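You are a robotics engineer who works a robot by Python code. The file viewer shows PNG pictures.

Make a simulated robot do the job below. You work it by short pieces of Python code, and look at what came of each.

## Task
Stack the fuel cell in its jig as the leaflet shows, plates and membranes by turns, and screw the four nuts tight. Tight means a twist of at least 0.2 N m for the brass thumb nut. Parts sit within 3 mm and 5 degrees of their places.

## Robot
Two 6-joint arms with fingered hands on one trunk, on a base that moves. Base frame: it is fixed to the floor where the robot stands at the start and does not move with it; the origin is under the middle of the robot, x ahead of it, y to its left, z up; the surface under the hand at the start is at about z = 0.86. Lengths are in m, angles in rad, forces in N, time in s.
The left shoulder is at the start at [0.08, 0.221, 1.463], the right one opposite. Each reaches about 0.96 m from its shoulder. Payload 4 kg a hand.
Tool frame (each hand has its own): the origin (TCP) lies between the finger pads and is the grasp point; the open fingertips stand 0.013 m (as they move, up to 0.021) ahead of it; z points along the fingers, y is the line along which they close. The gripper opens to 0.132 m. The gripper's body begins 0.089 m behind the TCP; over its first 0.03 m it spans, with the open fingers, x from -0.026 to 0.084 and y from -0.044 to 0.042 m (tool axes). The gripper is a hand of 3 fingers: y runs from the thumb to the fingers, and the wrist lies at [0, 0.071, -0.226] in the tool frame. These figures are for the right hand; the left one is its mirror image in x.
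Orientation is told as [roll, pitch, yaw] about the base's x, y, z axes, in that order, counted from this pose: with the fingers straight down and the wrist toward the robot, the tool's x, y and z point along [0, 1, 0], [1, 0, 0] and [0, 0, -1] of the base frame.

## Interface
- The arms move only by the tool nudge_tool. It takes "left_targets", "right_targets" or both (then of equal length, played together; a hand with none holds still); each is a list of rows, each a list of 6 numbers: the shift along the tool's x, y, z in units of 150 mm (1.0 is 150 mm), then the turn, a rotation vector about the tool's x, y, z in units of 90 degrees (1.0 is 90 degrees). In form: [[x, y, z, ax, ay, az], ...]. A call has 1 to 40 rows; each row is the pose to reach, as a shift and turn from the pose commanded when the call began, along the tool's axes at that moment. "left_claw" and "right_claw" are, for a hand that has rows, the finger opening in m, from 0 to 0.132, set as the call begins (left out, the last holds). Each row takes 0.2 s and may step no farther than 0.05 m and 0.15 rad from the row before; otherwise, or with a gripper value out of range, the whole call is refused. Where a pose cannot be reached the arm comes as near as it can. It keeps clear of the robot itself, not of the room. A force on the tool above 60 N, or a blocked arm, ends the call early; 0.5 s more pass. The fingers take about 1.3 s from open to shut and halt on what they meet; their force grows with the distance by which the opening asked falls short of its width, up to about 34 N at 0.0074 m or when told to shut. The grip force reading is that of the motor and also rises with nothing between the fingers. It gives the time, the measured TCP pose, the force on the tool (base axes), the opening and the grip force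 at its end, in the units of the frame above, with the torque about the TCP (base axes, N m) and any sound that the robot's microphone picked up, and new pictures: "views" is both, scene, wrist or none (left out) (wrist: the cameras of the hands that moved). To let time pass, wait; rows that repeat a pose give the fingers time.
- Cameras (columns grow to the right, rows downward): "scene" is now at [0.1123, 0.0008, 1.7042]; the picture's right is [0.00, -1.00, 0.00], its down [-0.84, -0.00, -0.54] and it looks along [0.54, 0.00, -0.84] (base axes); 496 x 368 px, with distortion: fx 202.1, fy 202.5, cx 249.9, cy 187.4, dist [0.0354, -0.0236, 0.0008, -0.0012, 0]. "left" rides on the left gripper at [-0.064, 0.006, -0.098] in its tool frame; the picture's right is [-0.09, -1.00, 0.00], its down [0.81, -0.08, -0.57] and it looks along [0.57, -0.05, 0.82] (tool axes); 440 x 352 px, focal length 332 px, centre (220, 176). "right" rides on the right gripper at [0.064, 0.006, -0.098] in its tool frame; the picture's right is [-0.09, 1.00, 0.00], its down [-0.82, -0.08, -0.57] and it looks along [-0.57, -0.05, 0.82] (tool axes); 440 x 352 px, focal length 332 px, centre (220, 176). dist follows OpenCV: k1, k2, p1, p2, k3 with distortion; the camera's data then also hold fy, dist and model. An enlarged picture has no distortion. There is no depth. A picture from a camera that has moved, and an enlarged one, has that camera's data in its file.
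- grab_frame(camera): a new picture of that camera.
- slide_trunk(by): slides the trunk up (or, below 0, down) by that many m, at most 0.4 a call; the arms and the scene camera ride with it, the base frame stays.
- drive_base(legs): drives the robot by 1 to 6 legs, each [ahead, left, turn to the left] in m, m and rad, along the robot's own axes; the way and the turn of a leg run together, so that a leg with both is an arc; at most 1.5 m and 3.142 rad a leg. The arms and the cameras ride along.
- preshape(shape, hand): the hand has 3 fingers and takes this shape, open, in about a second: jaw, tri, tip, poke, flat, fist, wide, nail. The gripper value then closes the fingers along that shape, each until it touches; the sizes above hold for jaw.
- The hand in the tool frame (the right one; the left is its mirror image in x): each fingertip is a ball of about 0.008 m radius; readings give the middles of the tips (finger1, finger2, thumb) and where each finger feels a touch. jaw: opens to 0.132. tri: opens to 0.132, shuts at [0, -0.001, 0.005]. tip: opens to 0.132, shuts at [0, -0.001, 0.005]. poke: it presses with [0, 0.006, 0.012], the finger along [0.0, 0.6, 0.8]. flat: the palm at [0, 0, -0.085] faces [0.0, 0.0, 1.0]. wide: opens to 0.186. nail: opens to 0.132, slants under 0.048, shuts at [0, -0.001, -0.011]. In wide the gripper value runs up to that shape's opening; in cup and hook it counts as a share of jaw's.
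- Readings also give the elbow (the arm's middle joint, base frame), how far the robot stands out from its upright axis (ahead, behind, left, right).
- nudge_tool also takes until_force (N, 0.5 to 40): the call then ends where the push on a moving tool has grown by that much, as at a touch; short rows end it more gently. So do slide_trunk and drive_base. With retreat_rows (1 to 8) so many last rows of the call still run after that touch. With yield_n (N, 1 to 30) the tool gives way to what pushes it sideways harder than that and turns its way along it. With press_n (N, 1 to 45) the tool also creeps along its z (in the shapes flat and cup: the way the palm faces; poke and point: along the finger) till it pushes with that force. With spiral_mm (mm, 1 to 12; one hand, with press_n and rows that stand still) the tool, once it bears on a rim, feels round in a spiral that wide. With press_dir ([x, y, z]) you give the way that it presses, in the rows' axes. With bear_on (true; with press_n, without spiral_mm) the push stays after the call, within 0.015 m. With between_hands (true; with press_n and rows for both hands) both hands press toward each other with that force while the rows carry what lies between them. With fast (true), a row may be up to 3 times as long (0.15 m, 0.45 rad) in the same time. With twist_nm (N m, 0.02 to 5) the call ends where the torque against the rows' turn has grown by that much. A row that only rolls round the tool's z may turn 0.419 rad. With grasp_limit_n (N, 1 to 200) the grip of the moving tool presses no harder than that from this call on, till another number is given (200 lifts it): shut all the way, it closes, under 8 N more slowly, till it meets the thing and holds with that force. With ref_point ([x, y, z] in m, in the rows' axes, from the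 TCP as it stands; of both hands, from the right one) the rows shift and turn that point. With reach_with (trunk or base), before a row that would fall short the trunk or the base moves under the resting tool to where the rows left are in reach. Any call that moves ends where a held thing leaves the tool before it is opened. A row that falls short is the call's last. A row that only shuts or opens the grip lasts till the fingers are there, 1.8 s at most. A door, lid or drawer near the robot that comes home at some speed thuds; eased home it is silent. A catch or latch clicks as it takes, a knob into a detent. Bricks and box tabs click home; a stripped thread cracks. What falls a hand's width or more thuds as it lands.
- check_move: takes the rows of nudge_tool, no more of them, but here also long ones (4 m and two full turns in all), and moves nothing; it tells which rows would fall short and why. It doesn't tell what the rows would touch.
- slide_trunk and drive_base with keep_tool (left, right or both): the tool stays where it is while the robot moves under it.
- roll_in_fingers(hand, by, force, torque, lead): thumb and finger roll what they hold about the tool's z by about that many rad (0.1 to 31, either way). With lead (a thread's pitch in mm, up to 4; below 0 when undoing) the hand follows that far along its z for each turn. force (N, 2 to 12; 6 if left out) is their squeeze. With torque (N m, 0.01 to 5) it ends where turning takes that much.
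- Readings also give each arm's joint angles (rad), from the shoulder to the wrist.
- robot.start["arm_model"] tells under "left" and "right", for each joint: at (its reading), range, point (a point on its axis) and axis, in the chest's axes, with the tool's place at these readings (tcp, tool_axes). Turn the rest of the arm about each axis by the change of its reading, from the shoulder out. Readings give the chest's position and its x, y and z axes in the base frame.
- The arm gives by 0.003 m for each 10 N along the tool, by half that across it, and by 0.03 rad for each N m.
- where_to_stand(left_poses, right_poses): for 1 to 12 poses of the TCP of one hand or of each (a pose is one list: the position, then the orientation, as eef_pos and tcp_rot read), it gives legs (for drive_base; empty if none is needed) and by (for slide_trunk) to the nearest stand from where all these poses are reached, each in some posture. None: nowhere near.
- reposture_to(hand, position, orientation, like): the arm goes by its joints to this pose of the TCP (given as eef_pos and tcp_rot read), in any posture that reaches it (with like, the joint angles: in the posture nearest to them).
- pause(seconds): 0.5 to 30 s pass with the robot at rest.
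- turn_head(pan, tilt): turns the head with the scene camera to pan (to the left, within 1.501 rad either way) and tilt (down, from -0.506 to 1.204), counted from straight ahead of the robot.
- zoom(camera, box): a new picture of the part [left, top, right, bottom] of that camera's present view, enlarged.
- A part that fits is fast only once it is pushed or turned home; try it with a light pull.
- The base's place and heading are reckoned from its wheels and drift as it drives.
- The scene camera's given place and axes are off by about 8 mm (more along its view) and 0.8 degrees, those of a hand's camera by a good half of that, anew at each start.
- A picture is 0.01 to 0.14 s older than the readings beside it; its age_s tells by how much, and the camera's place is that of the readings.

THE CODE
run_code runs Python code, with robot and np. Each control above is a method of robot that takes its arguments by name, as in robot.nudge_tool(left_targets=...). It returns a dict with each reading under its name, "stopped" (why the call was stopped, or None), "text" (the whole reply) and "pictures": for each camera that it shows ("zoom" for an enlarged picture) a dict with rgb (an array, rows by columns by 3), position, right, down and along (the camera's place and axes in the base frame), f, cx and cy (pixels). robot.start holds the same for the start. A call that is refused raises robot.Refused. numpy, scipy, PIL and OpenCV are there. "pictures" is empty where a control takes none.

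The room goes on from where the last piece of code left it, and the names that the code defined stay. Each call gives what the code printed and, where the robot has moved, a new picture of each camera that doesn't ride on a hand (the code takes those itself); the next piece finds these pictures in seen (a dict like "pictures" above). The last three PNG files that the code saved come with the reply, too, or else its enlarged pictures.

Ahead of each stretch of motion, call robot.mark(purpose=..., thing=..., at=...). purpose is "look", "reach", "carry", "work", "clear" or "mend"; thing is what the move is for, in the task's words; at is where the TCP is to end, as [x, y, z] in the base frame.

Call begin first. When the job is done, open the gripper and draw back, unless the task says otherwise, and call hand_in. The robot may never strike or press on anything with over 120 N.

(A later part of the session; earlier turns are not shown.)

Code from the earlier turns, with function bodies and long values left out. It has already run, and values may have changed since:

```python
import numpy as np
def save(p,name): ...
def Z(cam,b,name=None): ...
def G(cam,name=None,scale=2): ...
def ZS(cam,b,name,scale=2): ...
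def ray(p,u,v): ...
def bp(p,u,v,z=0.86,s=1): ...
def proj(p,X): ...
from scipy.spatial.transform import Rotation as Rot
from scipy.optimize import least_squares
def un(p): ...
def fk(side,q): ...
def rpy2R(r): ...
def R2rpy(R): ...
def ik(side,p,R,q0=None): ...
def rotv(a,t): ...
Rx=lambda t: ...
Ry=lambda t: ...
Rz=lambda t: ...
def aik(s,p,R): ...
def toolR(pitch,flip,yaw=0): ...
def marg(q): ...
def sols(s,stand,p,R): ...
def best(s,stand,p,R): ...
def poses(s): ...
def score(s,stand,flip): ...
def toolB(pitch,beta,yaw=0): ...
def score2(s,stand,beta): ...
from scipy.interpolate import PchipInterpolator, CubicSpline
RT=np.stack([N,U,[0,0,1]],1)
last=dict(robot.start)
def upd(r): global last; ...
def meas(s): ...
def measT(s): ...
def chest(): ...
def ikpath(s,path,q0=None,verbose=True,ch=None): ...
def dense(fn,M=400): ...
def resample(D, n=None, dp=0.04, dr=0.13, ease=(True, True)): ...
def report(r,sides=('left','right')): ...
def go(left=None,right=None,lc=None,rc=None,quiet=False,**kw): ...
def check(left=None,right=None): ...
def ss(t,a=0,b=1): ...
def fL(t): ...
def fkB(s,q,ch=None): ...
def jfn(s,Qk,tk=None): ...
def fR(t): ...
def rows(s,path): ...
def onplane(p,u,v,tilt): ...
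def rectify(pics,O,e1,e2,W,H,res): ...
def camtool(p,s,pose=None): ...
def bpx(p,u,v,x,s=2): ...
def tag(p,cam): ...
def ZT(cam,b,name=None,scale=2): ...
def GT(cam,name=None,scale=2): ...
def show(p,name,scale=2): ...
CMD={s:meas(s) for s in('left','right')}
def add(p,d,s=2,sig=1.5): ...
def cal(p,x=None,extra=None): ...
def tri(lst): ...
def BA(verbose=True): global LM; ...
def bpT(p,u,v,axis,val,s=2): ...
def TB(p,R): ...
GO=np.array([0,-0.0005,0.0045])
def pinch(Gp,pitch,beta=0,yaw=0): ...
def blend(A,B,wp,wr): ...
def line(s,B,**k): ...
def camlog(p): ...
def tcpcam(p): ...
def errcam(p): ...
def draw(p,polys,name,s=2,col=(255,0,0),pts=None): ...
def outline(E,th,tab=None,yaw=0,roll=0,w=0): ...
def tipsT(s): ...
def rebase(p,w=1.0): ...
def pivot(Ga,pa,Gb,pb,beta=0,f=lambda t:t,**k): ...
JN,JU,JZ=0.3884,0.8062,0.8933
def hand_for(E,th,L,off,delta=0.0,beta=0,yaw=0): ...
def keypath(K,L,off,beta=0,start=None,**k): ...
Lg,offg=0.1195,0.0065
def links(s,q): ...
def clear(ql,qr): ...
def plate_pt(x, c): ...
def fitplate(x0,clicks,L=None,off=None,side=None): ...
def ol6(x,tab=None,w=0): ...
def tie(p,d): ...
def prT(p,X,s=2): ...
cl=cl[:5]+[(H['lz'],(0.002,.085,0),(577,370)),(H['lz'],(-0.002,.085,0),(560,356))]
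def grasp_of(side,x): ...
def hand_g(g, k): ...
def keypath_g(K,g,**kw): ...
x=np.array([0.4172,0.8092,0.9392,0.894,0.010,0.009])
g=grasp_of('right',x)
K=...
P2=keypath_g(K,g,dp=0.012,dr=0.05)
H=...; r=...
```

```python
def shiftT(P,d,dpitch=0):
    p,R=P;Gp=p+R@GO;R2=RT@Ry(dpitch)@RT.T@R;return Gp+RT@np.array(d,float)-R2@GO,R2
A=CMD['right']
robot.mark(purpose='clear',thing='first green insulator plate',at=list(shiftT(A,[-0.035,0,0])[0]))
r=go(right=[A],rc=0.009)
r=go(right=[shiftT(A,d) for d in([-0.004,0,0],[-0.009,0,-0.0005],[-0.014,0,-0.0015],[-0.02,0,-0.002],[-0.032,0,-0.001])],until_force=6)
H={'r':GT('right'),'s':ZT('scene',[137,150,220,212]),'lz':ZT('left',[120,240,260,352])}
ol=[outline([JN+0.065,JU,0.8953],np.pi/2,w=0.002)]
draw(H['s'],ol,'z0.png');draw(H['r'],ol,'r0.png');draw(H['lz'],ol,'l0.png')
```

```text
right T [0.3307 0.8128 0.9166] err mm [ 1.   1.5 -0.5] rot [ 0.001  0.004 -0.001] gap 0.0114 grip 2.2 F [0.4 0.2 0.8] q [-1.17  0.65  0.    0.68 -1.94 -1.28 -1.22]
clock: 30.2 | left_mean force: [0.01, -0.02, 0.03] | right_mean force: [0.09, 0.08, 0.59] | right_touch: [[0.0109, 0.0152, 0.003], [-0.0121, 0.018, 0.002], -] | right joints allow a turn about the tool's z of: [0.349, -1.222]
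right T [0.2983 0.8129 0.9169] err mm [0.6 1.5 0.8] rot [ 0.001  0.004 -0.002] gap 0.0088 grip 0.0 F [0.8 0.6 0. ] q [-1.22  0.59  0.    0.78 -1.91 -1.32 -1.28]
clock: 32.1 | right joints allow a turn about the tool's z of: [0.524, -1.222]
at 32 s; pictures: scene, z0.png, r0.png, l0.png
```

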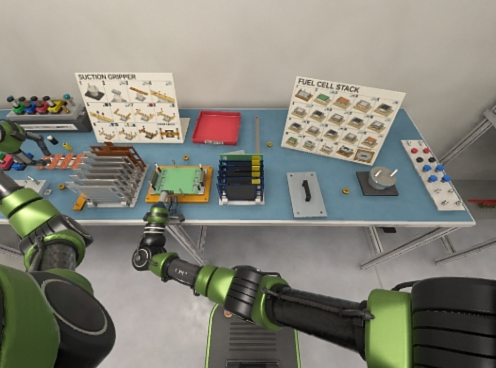

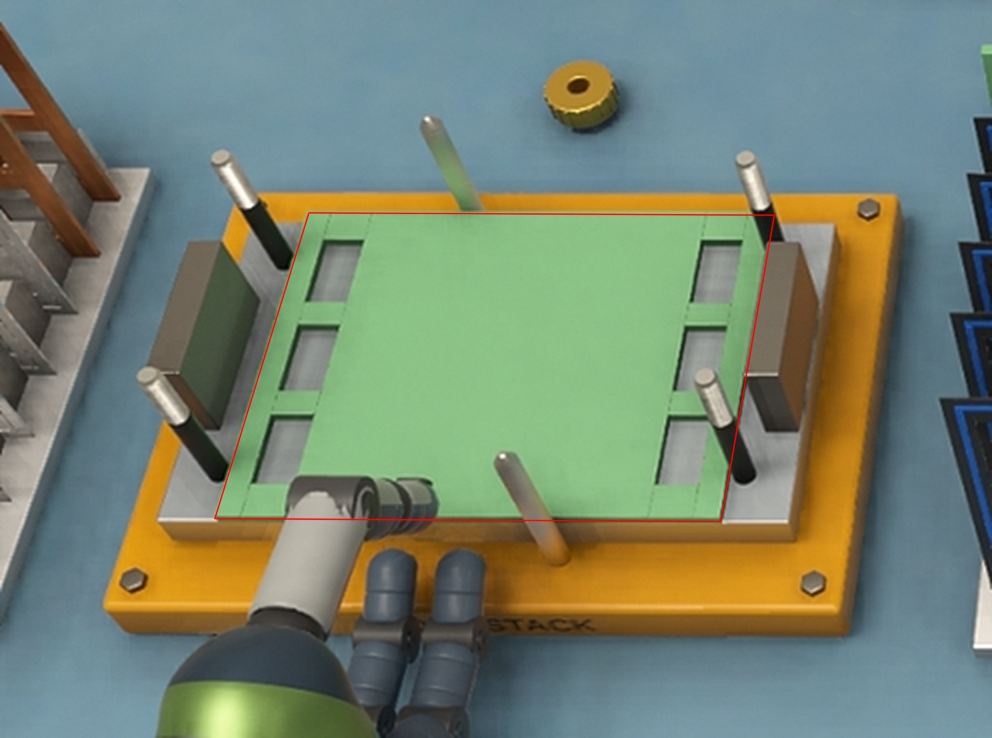

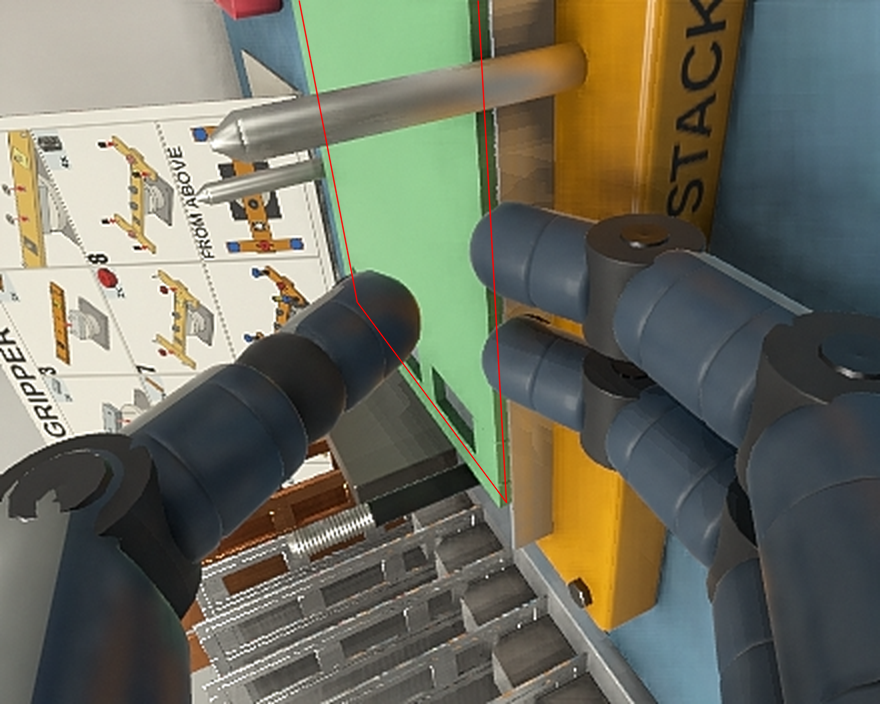

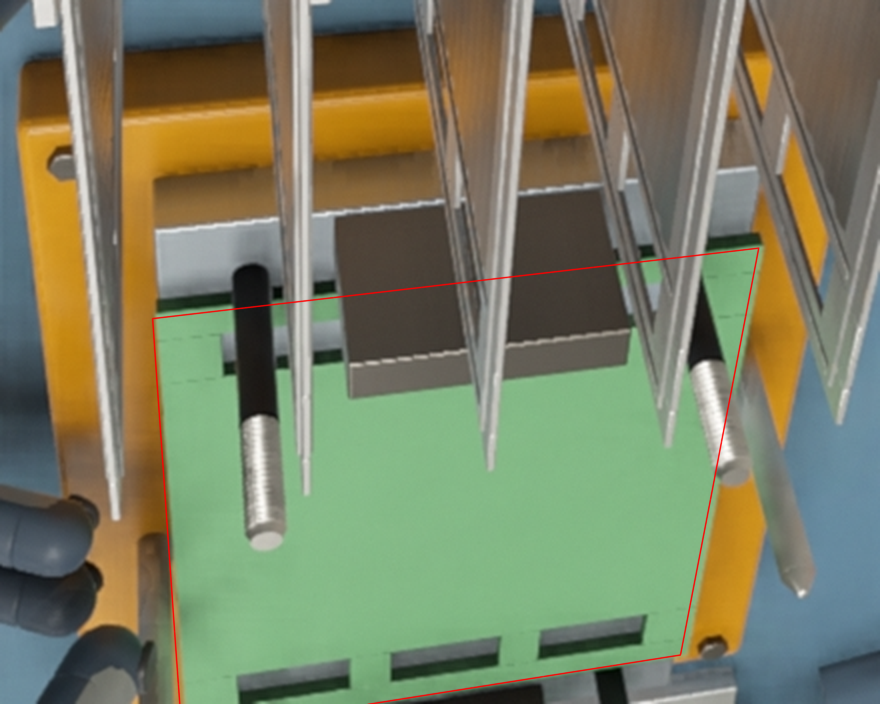

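```python
LU,RU=1.0665,0.546
def carryK(n,u0,front,zs):
    sg=np.sign(u0-JU)
    if front:
        K=[[n,u0,0.882,0,0.03],[n,u0,0.905,0.03,0],[n-0.002,u0,0.935,0.15,0],[n+0.003,u0-sg*0.03,0.975,0.38,0],[max(n+0.02,0.37),JU+sg*0.09,0.985,0.68,0]]
    else:
        K=[[n,u0,0.882,0,0.03],[n,u0,0.925,0,0.02],[n+0.003,u0,0.975,0.08,0],[n+0.005,u0-sg*0.03,1.015,0.3,0],[0.455,JU+sg*0.12,1.015,0.62,0]]
    return K+[[0.412,JU+sg*0.018,0.98,0.82,0],[0.414,JU,0.962,0.85,0],[0.413,JU,max(0.935,zs+0.03),0.85,0]]
def layK(zs): return [[0.413,JU,max(0.935,zs+0.03),0.85,0],[0.436,JU,zs+0.01,0.96,0],[0.4515,JU,zs+0.003,1.08,0],[0.4525,JU,zs,1.2,0.03],[0.453,JU,zs,1.39,0.2]]
for beta in(0,0.15,-0.15,-0.3):
    print('beta',beta)
    Pa=keypath(carryK(0.4566,LU,False,0.8985),0.144,0,beta,dp=0.035,dr=0.11);Pb=keypath(layK(0.8985),0.144,0,beta,dp=0.012,dr=0.05)
    Qa=ikpath('left',Pa+Pb)
    if beta==0: print(Qa.round(2))
for n in(0.2937,0.429):
    Pa=keypath(carryK(n,LU,True,0.902),0.144,0.055,0,dp=0.035,dr=0.11);Pb=keypath(layK(0.902),0.144,0.055,0,dp=0.012,dr=0.05)
    Qa=ikpath('left',Pa+Pb)
for n in(0.305,0.416):
    Pa=keypath(carryK(n,RU,True,0.902),0.144,-0.055,0,dp=0.035,dr=0.11);Pb=keypath(layK(0.902),0.144,-0.055,0,dp=0.012,dr=0.05)
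    Qa=ikpath('right',Pa+Pb,q0=[-0.5,0.4,0,2,-0.3,-1.8,-2.8])
```

```text
beta 0
left rows 28 min margins [1.22 0.73 9.   0.05 0.55 0.39 0.15] max step [0.08 0.14 0.   0.17 0.3  0.17 0.3 ] end [ 0.39 -0.43  0.    1.98  2.31 -0.51  0.9 ]
[[ 0.57  0.88  0.    1.22  0.35 -1.51  2.64]
 [ 0.58  0.91  0.    1.24  0.35 -1.55  2.66]
 [ 0.59  0.92  0.    1.32  0.39 -1.59  2.68]
 [ 0.62  0.89  0.    1.47  0.45 -1.62  2.71]
 [ 0.63  0.82  0.    1.64  0.5  -1.62  2.75]
 [ 0.64  0.72  0.    1.8   0.55 -1.58  2.78]
 [ 0.64  0.61  0.    1.96  0.57 -1.52  2.81]
 [ 0.61  0.5   0.    2.1   0.58 -1.46  2.83]
 [ 0.58  0.39  0.    2.21  0.58 -1.39  2.84]
 [ 0.55  0.28  0.    2.31  0.57 -1.31  2.85]
 [ 0.53  0.16  0.    2.4   0.56 -1.22  2.84]
 [ 0.5   0.03  0.    2.47  0.56 -1.12  2.81]
 [ 0.45 -0.11  0.    2.52  0.56 -0.98  2.78]
 [ 0.37 -0.23  0.    2.51  0.53 -0.81  2.74]
 [ 0.36 -0.28  0.    2.47  0.57 -0.72  2.68]
 [ 0.36 -0.3   0.    2.45  0.6  -0.69  2.64]
 [ 0.36 -0.3   0.    2.43  0.62 -0.66  2.62]
 [ 0.36 -0.32  0.    2.4   0.68 -0.61  2.56]
 [ 0.36 -0.34  0.    2.36  0.77 -0.54  2.46]
 [ 0.36 -0.35  0.    2.31  0.91 -0.47  2.31]
 [ 0.36 -0.36  0.    2.25  1.12 -0.4   2.1 ]
 [ 0.36 -0.37  0.    2.2   1.38 -0.36  1.83]
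 [ 0.36 -0.39  0.    2.16  1.68 -0.36  1.53]
 [ 0.37 -0.41  0.    2.11  1.97 -0.39  1.24]
 [ 0.38 -0.42  0.    2.05  2.2  -0.45  1.02]
 [ 0.38 -0.42  0.    2.01  2.3  -0.5   0.91]
 [ 0.39 -0.43  0.    1.99  2.31 -0.51  0.89]
 [ 0.39 -0.43  0.    1.98  2.31 -0.51  0.9 ]]
beta 0.15
left rows 28 min margins [1.17 0.77 9.   0.1  0.77 0.38 0.13] max step [0.07 0.13 0.   0.18 0.18 0.15 0.18] end [ 0.52 -0.38  0.    1.95  2.08 -0.71  1.22]
beta -0.15
left rows 28 min margins [1.28 0.7  9.   0.02 0.03 0.41 0.1 ] max step [0.09 0.14 0.   0.16 0.97 0.18 0.96] end [ 0.23 -0.45  0.    2.    2.82 -0.37  0.28]
beta -0.3
left rows 28 min margins [ 1.34  0.71  9.    0.02  0.12  0.45 -2.74] max step [0.1  0.13 0.   0.16 0.65 0.15 0.66] end [ 0.07 -0.44  0.    1.98 -2.74 -0.4   5.74]
left rows 26 min margins [0.84 0.8  9.   0.12 0.77 0.23 0.31] max step [0.09 0.11 0.   0.12 0.19 0.15 0.19] end [ 0.59 -0.36  0.    1.95  2.09 -0.66  1.16]
left rows 26 min margins [1.07 0.8  9.   0.12 0.77 0.47 0.29] max step [0.06 0.13 0.   0.16 0.19 0.14 0.19] end [ 0.59 -0.36  0.    1.95  2.09 -0.66  1.16]
right rows 26 min margins [0.71 1.46 9.   0.19 0.91 0.14 0.14] max step [0.11 0.04 0.   0.13 0.12 0.1  0.13] end [-1.16  0.38  0.    1.12 -1.95 -1.21 -1.36]
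right rows 26 min margins [0.71 1.53 9.   0.46 0.91 0.32 0.14] max step [0.09 0.05 0.   0.13 0.12 0.09 0.13] end [-1.16  0.38  0.    1.12 -1.95 -1.21 -1.36]
at 32 s; pictures: none, as the robot has not moved
```

```python
def gp(s):
    p,R=CMD[s];return RT.T@(p+R@GO)
def pitch_of(s):
    z=RT.T@CMD[s][1][:,2];return -np.arctan2(z[0],-z[2])
def hpath(s,K,n=None,dp=0.04,dr=0.12,ease=(True,True)):
    # K rows: Gn,Gu,Gz,pitch ; starts at the commanded pose
    K=np.array([[*gp(s),pitch_of(s)]]+[list(k) for k in K],float)
    d=np.r_[0,np.cumsum(np.linalg.norm(np.diff(K[:,:3],axis=0),axis=1)+0.1*np.abs(np.diff(K[:,3]))+1e-6)];f=PchipInterpolator(d/d[-1],K,axis=0)
    dr0=Rot.from_matrix(CMD[s][1]@pinch(K[0,:3],K[0,3])[1].T).as_rotvec()
    def fn(t):
        x=f(t);R=Rot.from_rotvec(dr0*(1-ss(t,0.15,0.8))).as_matrix()@RT@toolB(x[3],0);return RT@x[:3]-R@GO,R
    return resample(dense(fn,300),n=n,dp=dp,dr=dr,ease=ease)
def delay(s,P,n): return [CMD[s]]*max(0,n-len(P))+P
G0=gp('right')
PR=hpath('right',[[0.283,G0[1]-0.02,0.945,-1.1],[0.27,0.70,1.015,-0.8],[0.285,0.55,1.055,-0.35],[0.3037,0.491,1.04,-0.2]])
PL=hpath('left',[[0.42,1.13,1.068,-0.2],[0.4566,1.0665,1.038,-0.2]],dp=0.03)
PL=delay('left',PL,len(PR))
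Qr=ikpath('right',PR);Ql=ikpath('left',PL);print(min(clear(a,b) for a,b in zip(Ql,Qr)))
r=check(PL,PR)
if 'short' not in r['text']:
    robot.mark(purpose='reach',thing='first copper plate',at=list(PL[-1][0]))
    r=go(PL,PR,lc=0.011,rc=0.009)
    H={'l':GT('left'),'r':GT('right')}
    for k in'lr':camlog(H[k]);errcam(H[k])
    draw(H['l'],[outline([0.4566,LU,0.867],0,0),outline([0.4835,LU,0.867],0,0)],'l0.png')
    draw(H['r'],[outline([0.3085,RU,0.868],0.031,-0.055),outline([0.3355,RU,0.868],0,-0.055)],'r0.png')
```

```text
right rows 12 min margins [0.64 1.42 9.   0.35 0.97 0.33 0.2 ] max step [0.11 0.09 0.   0.24 0.17 0.1  0.2 ] end [-0.58  0.31  0.    2.2  -0.45 -1.68 -2.8 ]
left rows 12 min margins [0.97 1.32 9.   1.15 2.2  0.5  0.38] max step [0.04 0.03 0.   0.02 0.03 0.03 0.03] end [ 0.62  0.74  0.    1.42  0.49 -1.38  2.62]
0.1935333952814478
every row is in reach
left fingertips at the last pose, as now bent (base frame): [[1.115, 0.335, 1.034], [1.097, 0.32, 1.034], [1.123, 0.307, 1.041]]
right fingertips at the last pose, as now bent (base frame): [[0.557, 0.077, 1.038], [0.575, 0.092, 1.036], [0.582, 0.064, 1.044]]
left T [0.4541 1.0644 1.0421] err mm [-1.2 -2.1 -0.2] rot [ 0.003  0.001 -0.003] gap 0.0121 grip 0.1 F [ 0.5 -0.2 -0.9] q [ 0.63  0.73  0.    1.45  0.49 -1.4   2.62]
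right T [0.3011 0.4922 1.045 ] err mm [-1.2  1.2  0.7] rot [-0.     0.004  0.002] gap 0.0089 grip 0.1 F [-0.3 -0.2  0. ] q [-0.59  0.3   0.    2.22 -0.46 -1.7  -2.8 ]
clock: 35.6 | left joints allow a turn about the tool's z of: [1.396, -0.349] | right joints allow a turn about the tool's z of: [0.698, -0.175]
left cam-derived err mm [-0.5 -1.5  0.2] [ 0.0027  0.0015 -0.0025]
right cam-derived err mm [-1.6  0.7  0.7] [0.0017 0.0049 0.0005]
at 36 s; pictures: scene, l0.png, r0.png
```

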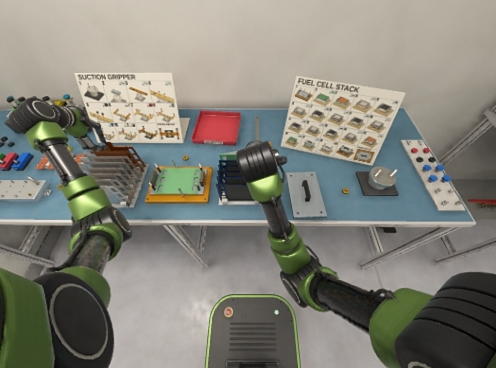

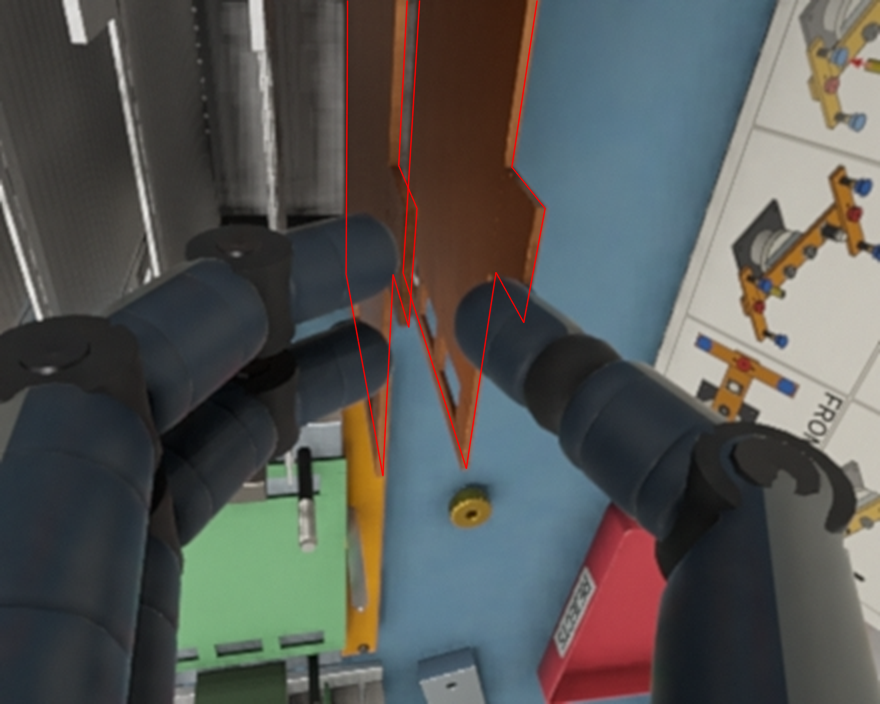

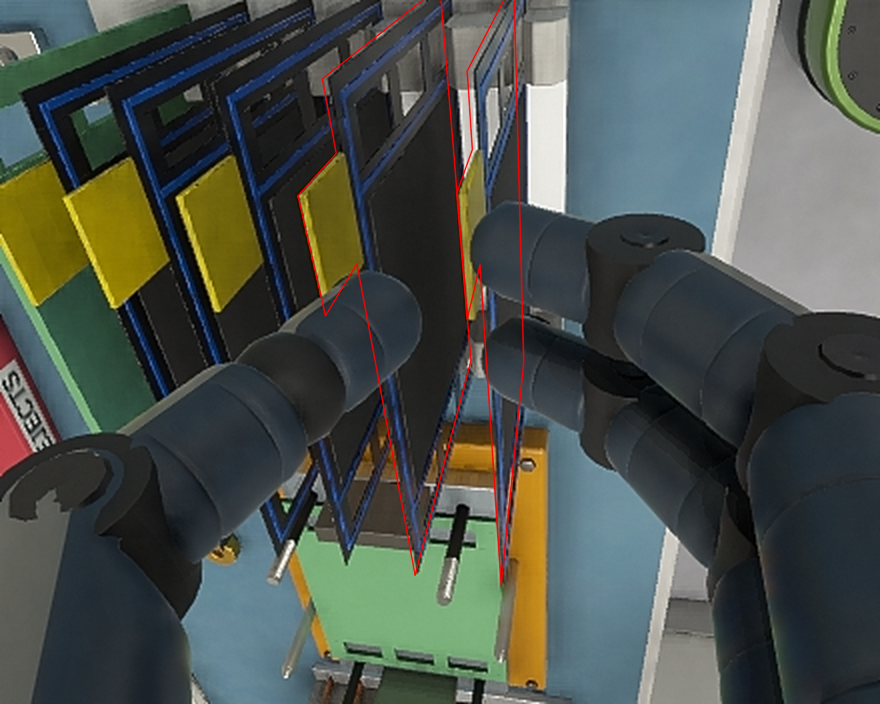

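```python
def pick(s,n,u,zg,pit=-0.2,fwd=0.0012,name=''):
    B=pinch([n-fwd,u,zg],pit)
    robot.mark(purpose='reach',thing=name,at=list(B[0]))
    r=go(**{s:line(s,B,dp=0.01)},until_force=3)
    if r['stopped']: return False
    p=GT(s);camlog(p);errcam(p)
    robot.mark(purpose='carry',thing=name,at=list(RT@np.array([0.305,JU+u-(LU if s=='left' else RU),0.925])))
    r=go(**{s:[pinch([n,u,zg],pit)],('lc' if s=='left' else 'rc'):0.0})
    print(last[s+'_fingertips'])
    return True
rebase(H['l'],0.7)
if pick('left',0.4558,LU,1.0095,name='first copper plate'):
    B=pinch([0.4558,LU,1.0245],0.03)
    r=go(left=pivot([0.4558,LU,1.0095],-0.2,[0.4558,LU,1.0245],0.03,dp=0.006,dr=0.09)+[B])
    print(last['left_fingertips'],last['left_moment'])
    p=GT('left');camlog(p);errcam(p)
    draw(p,[outline([0.4558,LU,0.882],0,0),outline([0.4827,LU,0.867],0,0)],'l0.png')
```

```text
left T [0.4536 1.067  1.0138] err mm [ 0.4  0.5 -0. ] rot [-0.008  0.002  0.008] gap 0.0121 grip 0.1 F [0.2 1.2 0.2] q [ 0.63  0.69  0.    1.42  0.49 -1.35  2.6 ]
clock: 37.1 | left joints allow a turn about the tool's z of: [1.396, -0.349]
left cam-derived err mm [ 0.4  0.4 -0.2] [-0.0077  0.0021  0.0086]
left T [0.4538 1.0644 1.0135] err mm [-0.6 -2.1 -0.3] rot [-0.008  0.002  0.006] gap 0.0002 grip 23.3 F [ 0.3 -0.5  0.8] q [ 0.63  0.69  0.    1.42  0.49 -1.35  2.6 ]
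clock: 37.9 | left_touch: [[-0.0101, 0.0007, 0.0074], [0.0121, 0.0011, 0.0065], [-0.0001, -0.0033, 0.0034]] | left joints allow a turn about the tool's z of: [1.396, -0.349]
[[-0.0125, 0.0067, 0.0058], [0.0126, 0.0068, 0.0056], [-0.0006, -0.01, 0.0043]]
left T [0.4551 1.0663 1.0285] err mm [-0.3 -0.2 -0.5] rot [-0.007 -0.007  0.002] gap 0.0021 grip 34.5 F [-0.7 -0.4 -4.3] q [ 0.58  0.84  0.    1.24  0.36 -1.5   2.64]
clock: 39.0 | left_touch: [[-0.0111, 0.0009, 0.0036], [0.0117, 0.0013, 0.0032], [-0.0003, -0.0009, 0.0021]] | left joints allow a turn about the tool's z of: [1.396, -0.349]
[[-0.012, 0.0065, 0.0045], [0.0117, 0.0056, 0.0036], [0.0, -0.0072, 0.0018]] [0.01, 0.02, -0.01]
left cam-derived err mm [-0.1 -0.2 -0.8] [-0.0072 -0.0061  0.0012]
at 39 s; pictures: scene, l0.png
```

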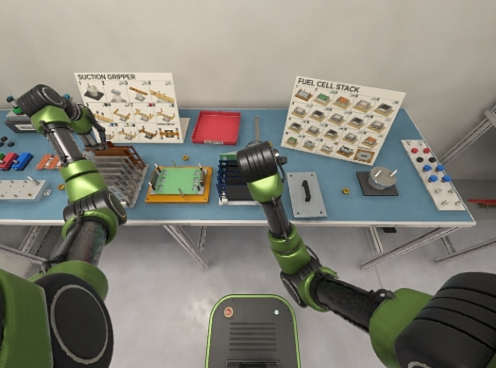

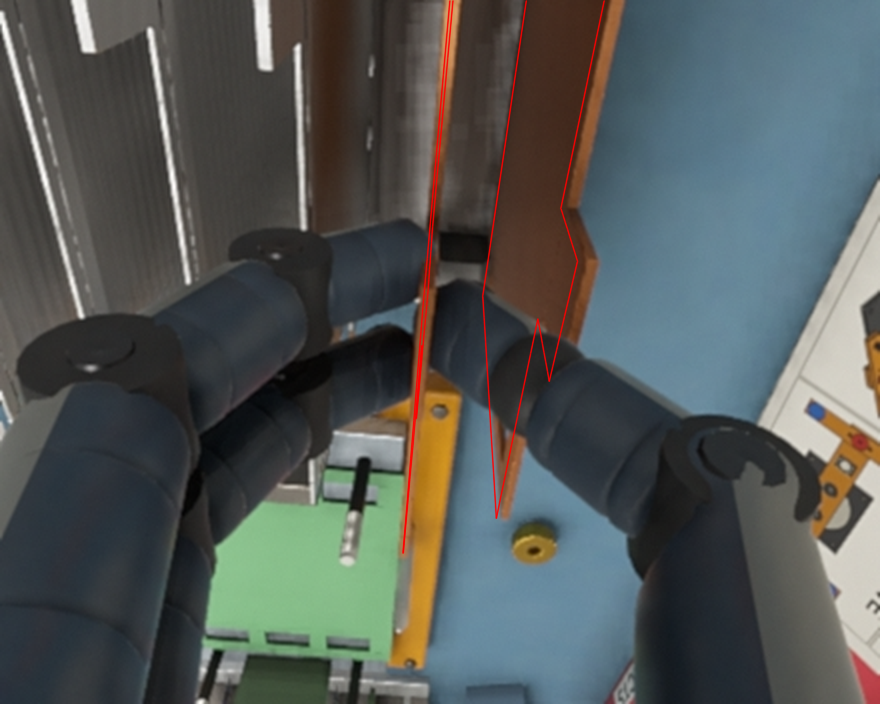

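```python
Kc=[[0.4558,LU,0.882,0,0.03],[0.4558,LU,0.925,0,0.02],[0.458,LU,0.975,0.08,0],[0.463,LU-0.03,1.012,0.27,0],[0.455,JU+0.12,1.012,0.5,-0.02],[0.432,JU+0.02,0.985,0.6,-0.05],[0.42,JU,0.962,0.62,-0.06],[0.418,JU,0.935,0.62,-0.06]]
Lc=0.1425
PL=keypath(Kc,Lc,0,start=CMD['left'],dp=0.03,dr=0.09)
zs=0.8985
K2=[Kc[-1],[0.436,JU,zs+0.008,0.68,-0.06],[0.4515,JU,zs+0.001,0.8,-0.06],[0.4525,JU,zs,1.15,0],[0.453,JU,zs,1.41,0.22]]
P2=keypath(K2,Lc,0,dp=0.015,dr=0.06)
Q=ikpath('left',PL+P2);print(Q.round(2));r=check(left=PL+P2);print(min(clear(q,last['right_joint angles']) for q in Q))
```

```text
left rows 31 min margins [1.24 0.73 9.   0.1  0.54 0.39 0.06] max step [0.05 0.11 0.   0.15 0.36 0.12 0.36] end [ 0.39 -0.42  0.    1.97  2.32 -0.52  0.88]
[[ 0.58  0.87  0.    1.22  0.35 -1.51  2.64]
 [ 0.58  0.9   0.    1.24  0.35 -1.55  2.66]
 [ 0.59  0.92  0.    1.3   0.38 -1.59  2.68]
 [ 0.61  0.9   0.    1.41  0.42 -1.61  2.7 ]
 [ 0.62  0.86  0.    1.55  0.47 -1.62  2.73]
 [ 0.63  0.79  0.    1.69  0.51 -1.61  2.77]
 [ 0.62  0.69  0.    1.84  0.53 -1.57  2.8 ]
 [ 0.6   0.61  0.    1.97  0.54 -1.54  2.83]
 [ 0.57  0.53  0.    2.07  0.53 -1.51  2.86]
 [ 0.54  0.46  0.    2.17  0.51 -1.47  2.88]
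 [ 0.49  0.38  0.    2.25  0.48 -1.43  2.9 ]
 [ 0.44  0.31  0.    2.32  0.44 -1.38  2.92]
 [ 0.39  0.22  0.    2.38  0.4  -1.32  2.93]
 [ 0.34  0.12  0.    2.44  0.36 -1.23  2.94]
 [ 0.3   0.02  0.    2.47  0.33 -1.13  2.93]
 [ 0.3  -0.04  0.    2.45  0.35 -1.06  2.91]
 [ 0.3  -0.06  0.    2.43  0.35 -1.02  2.89]
 [ 0.3  -0.07  0.    2.42  0.36 -1.    2.88]
 [ 0.3  -0.09  0.    2.39  0.37 -0.93  2.86]
 [ 0.3  -0.13  0.    2.35  0.41 -0.84  2.82]
 [ 0.3  -0.17  0.    2.31  0.47 -0.71  2.75]
 [ 0.31 -0.21  0.    2.29  0.57 -0.61  2.65]
 [ 0.32 -0.26  0.    2.27  0.71 -0.51  2.51]
 [ 0.33 -0.3   0.    2.24  0.91 -0.43  2.31]
 [ 0.34 -0.34  0.    2.21  1.2  -0.37  2.02]
 [ 0.35 -0.37  0.    2.17  1.56 -0.35  1.66]
 [ 0.36 -0.4   0.    2.12  1.91 -0.38  1.31]
 [ 0.37 -0.41  0.    2.05  2.18 -0.45  1.03]
 [ 0.38 -0.42  0.    2.    2.3  -0.5   0.91]
 [ 0.39 -0.42  0.    1.98  2.32 -0.52  0.88]
 [ 0.39 -0.42  0.    1.97  2.32 -0.52  0.88]]
left hand would fall short: row 28, 29, 30, 31 (row 28: the arm would meet the robot's body; short by 0.014 m and 0.052 rad; the last pose is in reach with the trunk moved by 0.05 m; with reach_with the robot looks for a place from which the rows are in reach)
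left fingertips at the last pose, as now bent (base frame): [[0.83, 0.274, 0.915], [0.811, 0.258, 0.915], [0.823, 0.264, 0.928]]
0.314555402960513
at 39 s; pictures: scene
```

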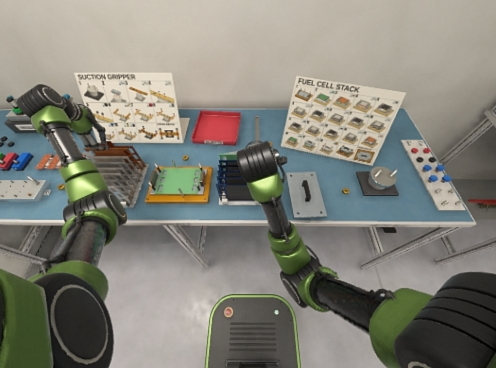

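```python
def dzp(P,dz): return [(p-np.array([0,0,dz]),R) for p,R in P]
def withdraw(A): return [shiftT(A,d) for d in([-0.004,0,0],[-0.009,0,-0.0005],[-0.015,0,-0.001],[-0.022,0,-0.001],[-0.032,0,0.004])]
for dz in(0.04,0.055,0.07):
    for nm,off in(('cu',0),('st',0.055)):
        Pa=keypath(Kc,Lc,0,dp=0.06,dr=0.2)[:6]+keypath(Kc[4:],Lc,off,dp=0.06,dr=0.2);Pb=keypath(K2,Lc,off,dp=0.02,dr=0.08)
        P=Pa+Pb+withdraw(Pb[-1])
        r=robot.check_move(left_targets=rows('left',dzp(P,dz)));print(dz,nm,len(P),r['text'].split('\n')[0])
    Q=ikpath('left',dzp(PL+P2,dz))
    for n in(0.305,0.416):
        Pa=keypath(carryK(n,RU,True,0.902),0.144,-0.055,0,dp=0.035,dr=0.11);Pb=keypath(layK(0.902),0.144,-0.055,0,dp=0.012,dr=0.05)
        Qa=ikpath('right',dzp(Pa+Pb,dz),q0=[-0.5,0.4,0,2,-0.3,-1.8,-2.8])
```

```text
0.04 cu 25 left hand would fall short: row 18, 19, 20, 21, 22, 23, 24, 25 (row 18: the arm would meet the robot's body; short by 0.02 m and 0.07 rad; the last pose is in reach with the trunk moved by 0.1 m; with reach_with the robot looks for a place from which the rows are in reach)
0.04 st 25 every row is in reach
left rows 31 min margins [1.24 0.75 9.   0.16 0.42 0.45 0.11] max step [0.05 0.1  0.   0.15 0.35 0.11 0.35] end [ 0.39 -0.4   0.    1.84  2.44 -0.6   0.74]
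right rows 26 min margins [0.71 1.36 9.   0.22 0.86 0.24 0.2 ] max step [0.11 0.05 0.   0.14 0.13 0.09 0.13] end [-1.16  0.41  0.    0.94 -1.99 -1.27 -1.22]
right rows 26 min margins [0.71 1.51 9.   0.48 0.86 0.41 0.18] max step [0.09 0.05 0.   0.13 0.12 0.08 0.13] end [-1.16  0.41  0.    0.94 -1.99 -1.27 -1.22]
0.055 cu 25 left hand would fall short: row 22, 23, 24, 25 (row 22: the arm would meet the robot's body; short by 0.007 m and 0.0 rad; the last pose is in reach with the trunk moved by 0.1 m; with reach_with the robot looks for a place from which the rows are in reach)
0.055 st 25 every row is in reach
left rows 31 min margins [1.24 0.76 9.   0.18 0.38 0.48 0.14] max step [0.05 0.1  0.   0.15 0.36 0.11 0.36] end [ 0.39 -0.39  0.    1.79  2.48 -0.63  0.69]
right rows 26 min margins [0.71 1.33 9.   0.23 0.85 0.28 0.22] max step [0.11 0.05 0.   0.14 0.13 0.09 0.13] end [-1.16  0.44  0.    0.86 -2.01 -1.29 -1.17]
right rows 26 min margins [0.71 1.48 9.   0.49 0.85 0.44 0.19] max step [0.09 0.06 0.   0.13 0.12 0.08 0.13] end [-1.16  0.44  0.    0.86 -2.01 -1.29 -1.17]
0.07 cu 25 left hand would fall short: row 23, 24, 25 (row 23: the arm would meet the robot's body; short by 0.007 m and 0.0 rad; the last pose is in reach with the trunk moved by 0.1 m; with reach_with the robot looks for a place from which the rows are in reach)
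0.07 st 25 every row is in reach
left rows 31 min margins [1.24 0.76 9.   0.21 0.35 0.5  0.16] max step [0.05 0.1  0.   0.15 0.36 0.11 0.36] end [ 0.39 -0.38  0.    1.74  2.51 -0.67  0.65]
right rows 26 min margins [0.71 1.3  9.   0.25 0.83 0.32 0.24] max step [0.11 0.05 0.   0.14 0.13 0.08 0.14] end [-1.16  0.46  0.    0.77 -2.02 -1.32 -1.11]
right rows 26 min margins [0.71 1.45 9.   0.51 0.83 0.48 0.2 ] max step [0.09 0.06 0.   0.13 0.13 0.08 0.13] end [-1.16  0.46  0.    0.77 -2.02 -1.32 -1.11]
at 39 s; pictures: scene
```

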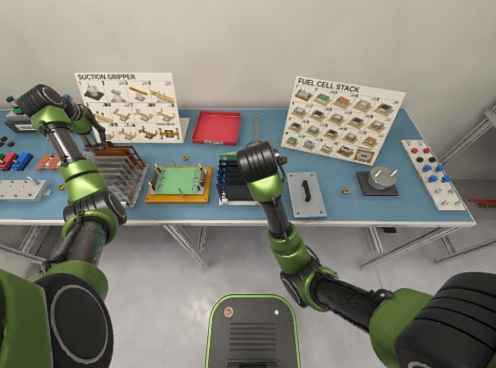

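```python
def withdraw(A,yaw=0,du=0):
    out=[]
    for d in([-0.004,0,0],[-0.009,0,-0.0005],[-0.015,0,-0.001],[-0.022,0,-0.001],[-0.032,0,0.004]):
        f=-d[0]/0.032;p,R=shiftT(A,[d[0],du*f*f,d[2]]);R2=Rz(yaw*f)@R;out.append((p+R@GO-R2@GO,R2))
    return out
for dz,yaw,du in((0.06,-0.06,0.005),(0.06,-0.12,0.005),(0.06,-0.18,0.01),(0.07,-0.12,0.005)):
    Pa=keypath(Kc,Lc,0,dp=0.06,dr=0.2);Pb=keypath(K2,Lc,0,dp=0.02,dr=0.08)
    P=Pa+Pb+withdraw(Pb[-1],yaw,du)
    r=robot.check_move(left_targets=rows('left',dzp(P,dz)));print(dz,yaw,du,len(P),r['text'].split('\n')[0])
```

```text
0.06 -0.06 0.005 26 left hand would fall short: row 23, 24, 25, 26 (row 23: the arm would meet the robot's body; short by 0.004 m and 0.0 rad; the last pose is in reach with the trunk moved by 0.05 m; with reach_with the robot looks for a place from which the rows are in reach)
0.06 -0.12 0.005 26 left hand would fall short: row 24, 25, 26 (row 24: the arm would meet the robot's body; short by 0.004 m and 0.017 rad; the last pose is in reach with the trunk moved by 0.05 m; with reach_with the robot looks for a place from which the rows are in reach)
0.06 -0.18 0.01 26 every row is in reach
0.07 -0.12 0.005 26 left hand would fall short: row 26 (row 26: the arm would meet the robot's body; short by 0.006 m and 0.017 rad; the last pose is in reach with the trunk moved by 0.05 m; with reach_with the robot looks for a place from which the rows are in reach)
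at 39 s; pictures: scene
```

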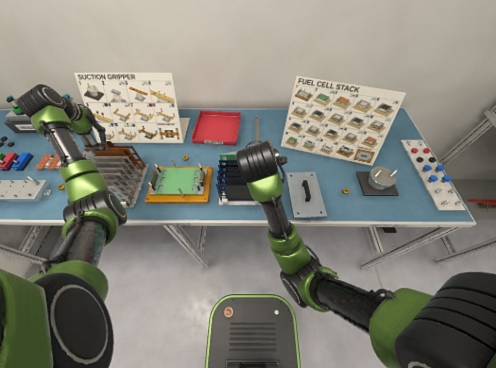

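```python
robot.mark(purpose='carry',thing='first copper plate',at=list(P2[-1][0]))
r=upd(robot.slide_trunk(by=0.065,keep_tool='right'))
H={'l':GT('left'),'r':GT('right')}
for k in'lr':camlog(H[k]);errcam(H[k]);rebase(H[k])
report(r);print(last['chest position'],gp('left'),pitch_of('left'),last['left_fingertips'])
Ez=gp('left')[2]-Lc
Kc2=[[0.4558,LU,Ez,0,0.03]]+Kc[2:]
PL=keypath(Kc2,Lc,0,start=CMD['left'],dp=0.028,dr=0.09)
ikpath('left',PL+P2);r=check(left=PL+P2)
draw(H['l'],[outline([0.4558,LU,Ez],0,0),outline([0.4827,LU,0.867],0,0)],'l0.png')
ps=ZT('scene',[80,140,163,202]);draw(ps,[outline([0.4558,LU,Ez],0,0)],'z0.png')
```

```text
left cam-derived err mm [-0.6 -0.3 63.7] [-0.008  -0.0064  0.0003]
right cam-derived err mm [-0.6  1.2 -1. ] [-0.0005  0.0032  0.0011]
left T [0.454  1.0669 1.0913] err mm [-0.9  0.7 -1.4] rot [ 0.001 -0.003  0.002] gap 0.0021 grip 34.4 F [ 0.7 -0.1 -4.7] q [ 0.58  0.84  0.    1.24  0.36 -1.5   2.64]
right T [0.3011 0.4929 1.0435] err mm [-0.6  0.6  0.2] rot [0.    0.001 0.001] gap 0.0089 grip 0.1 F [ 0.3  0.8 -0.1] q [-0.59  0.18  0.    2.15 -0.45 -1.53 -2.72]
clock: 40.6 | left_touch: [[-0.0102, 0.001, 0.0037], [0.0119, 0.0019, 0.0041], [0.0002, -0.0009, 0.0017]]
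[0.259, 0.4758, 1.4079] [0.4553 1.0661 1.0882] 0.023641848487663045 [[-0.012, 0.0065, 0.0045], [0.0117, 0.0056, 0.0036], [-0.0004, -0.0059, 0.0023]]
left rows 30 min margins [1.24 0.76 9.   0.2  0.36 0.5  0.15] max step [0.05 0.1  0.   0.14 0.36 0.11 0.36] end [ 0.39 -0.39  0.    1.76  2.5  -0.65  0.66]
every row is in reach
left fingertips at the last pose, as now bent (base frame): [[0.831, 0.275, 0.916], [0.812, 0.26, 0.916], [0.823, 0.265, 0.928]]
at 41 s; pictures: scene, l0.png, z0.png
```

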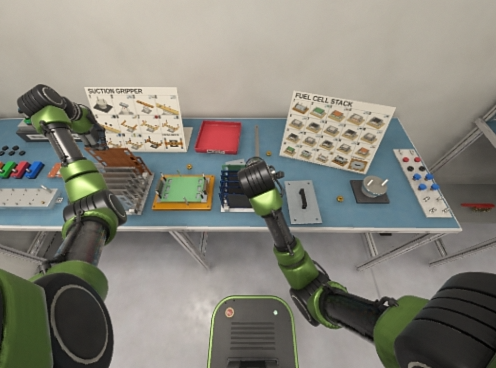

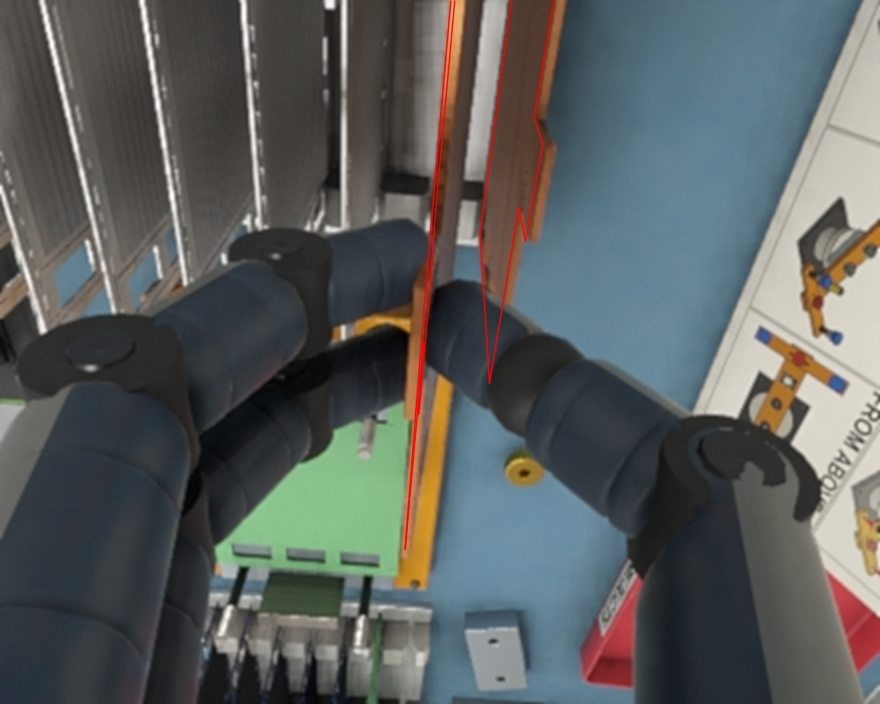

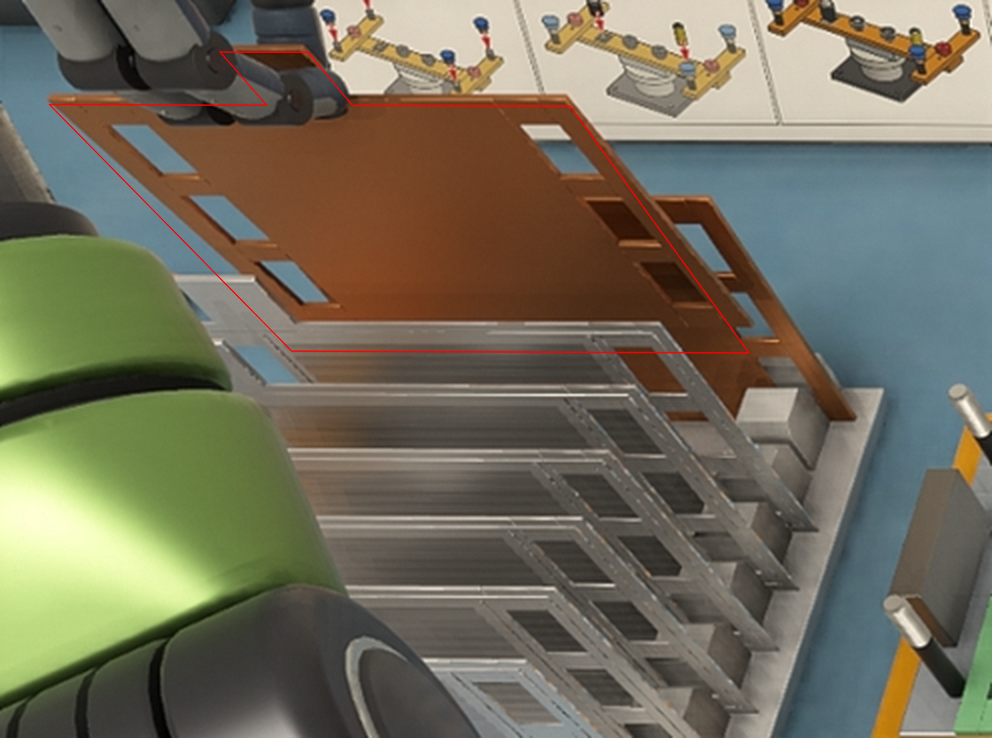

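```python
r=go(left=PL)
print(last['left_fingertips'],last['left_moment'])
def look3(sbox=(137,152,220,214)):
    H={'l':GT('left'),'r':GT('right'),'s':ZT('scene',list(sbox))}
    for k in'lr':camlog(H[k]);errcam(H[k])
    return H
H=look3((132,150,215,212))
ol=[outline([0.418,JU,0.935],0.62,0)]
draw(H['s'],ol,'z0.png',pts=[LM[k] for k in('rBL','rBR','rFL','rFR','pB','pF')]);draw(H['l'],ol,'l0.png')
H['rz']=ZT('right',[140,200,330,352]);draw(H['rz'],ol,'r0.png',pts=[LM[k] for k in('rBL','rBR','rFL','rFR','pB','pF')])
```

```text
left T [0.3331 0.805  1.0553] err mm [ 1.1 -1.2  1.1] rot [0.002 0.005 0.006] gap 0.0017 grip 34.4 F [-0.3 -0.2 -4.9] q [ 0.3  -0.18  0.    2.33  0.42 -0.83  2.79]
clock: 44.3 | left_touch: [[-0.012, 0.0008, 0.0053], [0.0126, 0.001, 0.0048], [0.0002, -0.0024, 0.0012]] | left joints allow a turn about the tool's z of: [1.745, 0.0]
[[-0.012, 0.0065, 0.0045], [0.0117, 0.0056, 0.0036], [-0.0002, -0.007, 0.0035]] [0.15, 0.14, 0.0]
left cam-derived err mm [ 2.1 -0.7 -1.1] [0.0019 0.0057 0.0014]
right cam-derived err mm [0.2 0.4 1.2] [ 0.0033 -0.0018  0.0004]
at 44 s; pictures: scene, z0.png, l0.png, r0.png
```

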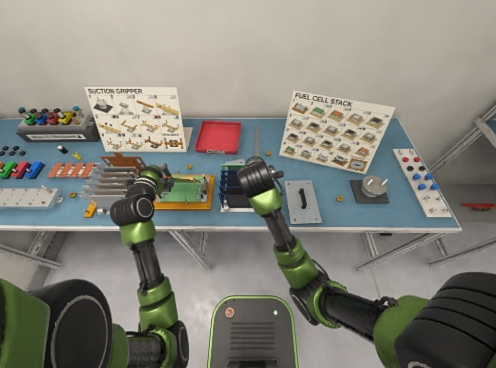

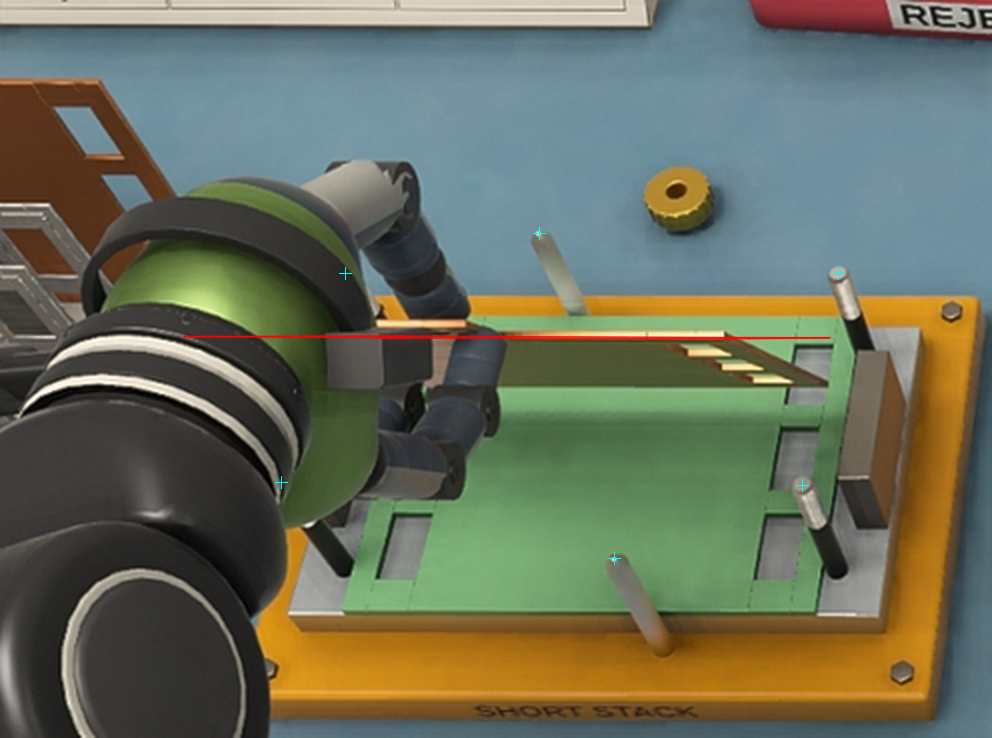

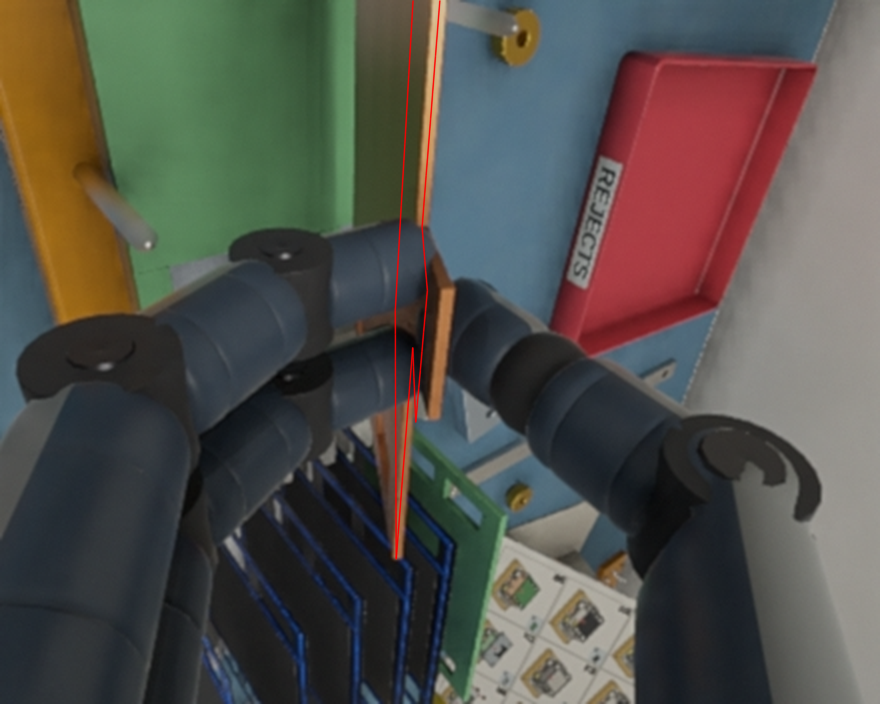

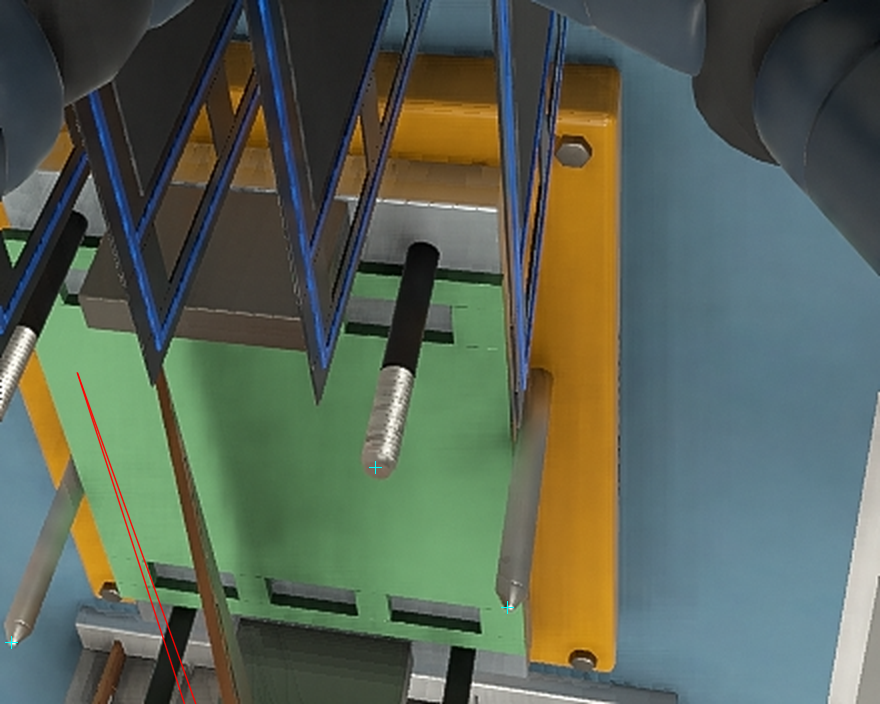

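```python
tie(H['s'],dict(rBR=(839,274),rFR=(803,485),pB=(540,235),pF=(616,559)))
tie(H['rz'],dict(rFR=(377,468),pB=(13,642),pF=(511,606)))
tie(H['l'],dict(pF=(149,244),pB=(514,28)))
cl=[(H['s'],(-0.0012,-.085,0),(829,386)),(H['s'],(0,-.085,.13),(726,335)),(H['s'],(0,-.014,.154),(467,324)),(H['l'],(0,.014,.154),(448,288)),(H['l'],(0,-.014,.154),(434,418)),(H['l'],(0,-.085,.13),(398,558)),(H['rz'],(0,-.085,0),(160,341))]
x=fitplate([0.40,JU,0.925,0.47,0,0],cl,Lc,0,'left')
draw(H['s'],[ol6(x,0)],'z0.png');draw(H['l'],[ol6(x,0)],'l0.png');draw(H['rz'],[ol6(x,0)],'r0.png')
g=grasp_of('left',x);print(g[0])
```

```text
scene landmark offsets [[1.0, 1.1], [0.8, -0.0], [1.4, 1.6], [2.2, 1.3]]
right landmark offsets [[2.3, 0.8], [1.5, -0.0], [3.7, -1.2]]
left landmark offsets [[-0.5, -6.1], [-0.8, -2.3]]
fit E [0.4011 0.8054 0.9252] th,yaw,roll [ 0.4695  0.0066 -0.0093] res [ 2.8  6.5  0.9  1.2  2.1  1.9 -0.1 -1.   1.2  0.4  0.6 -1.4 -2.9  4.5]
 side offsets mm: rear edge -0.8, front edge -0.1
[-0.0019  0.0001  0.1419]
at 44 s; pictures: z0.png, l0.png, r0.png
```

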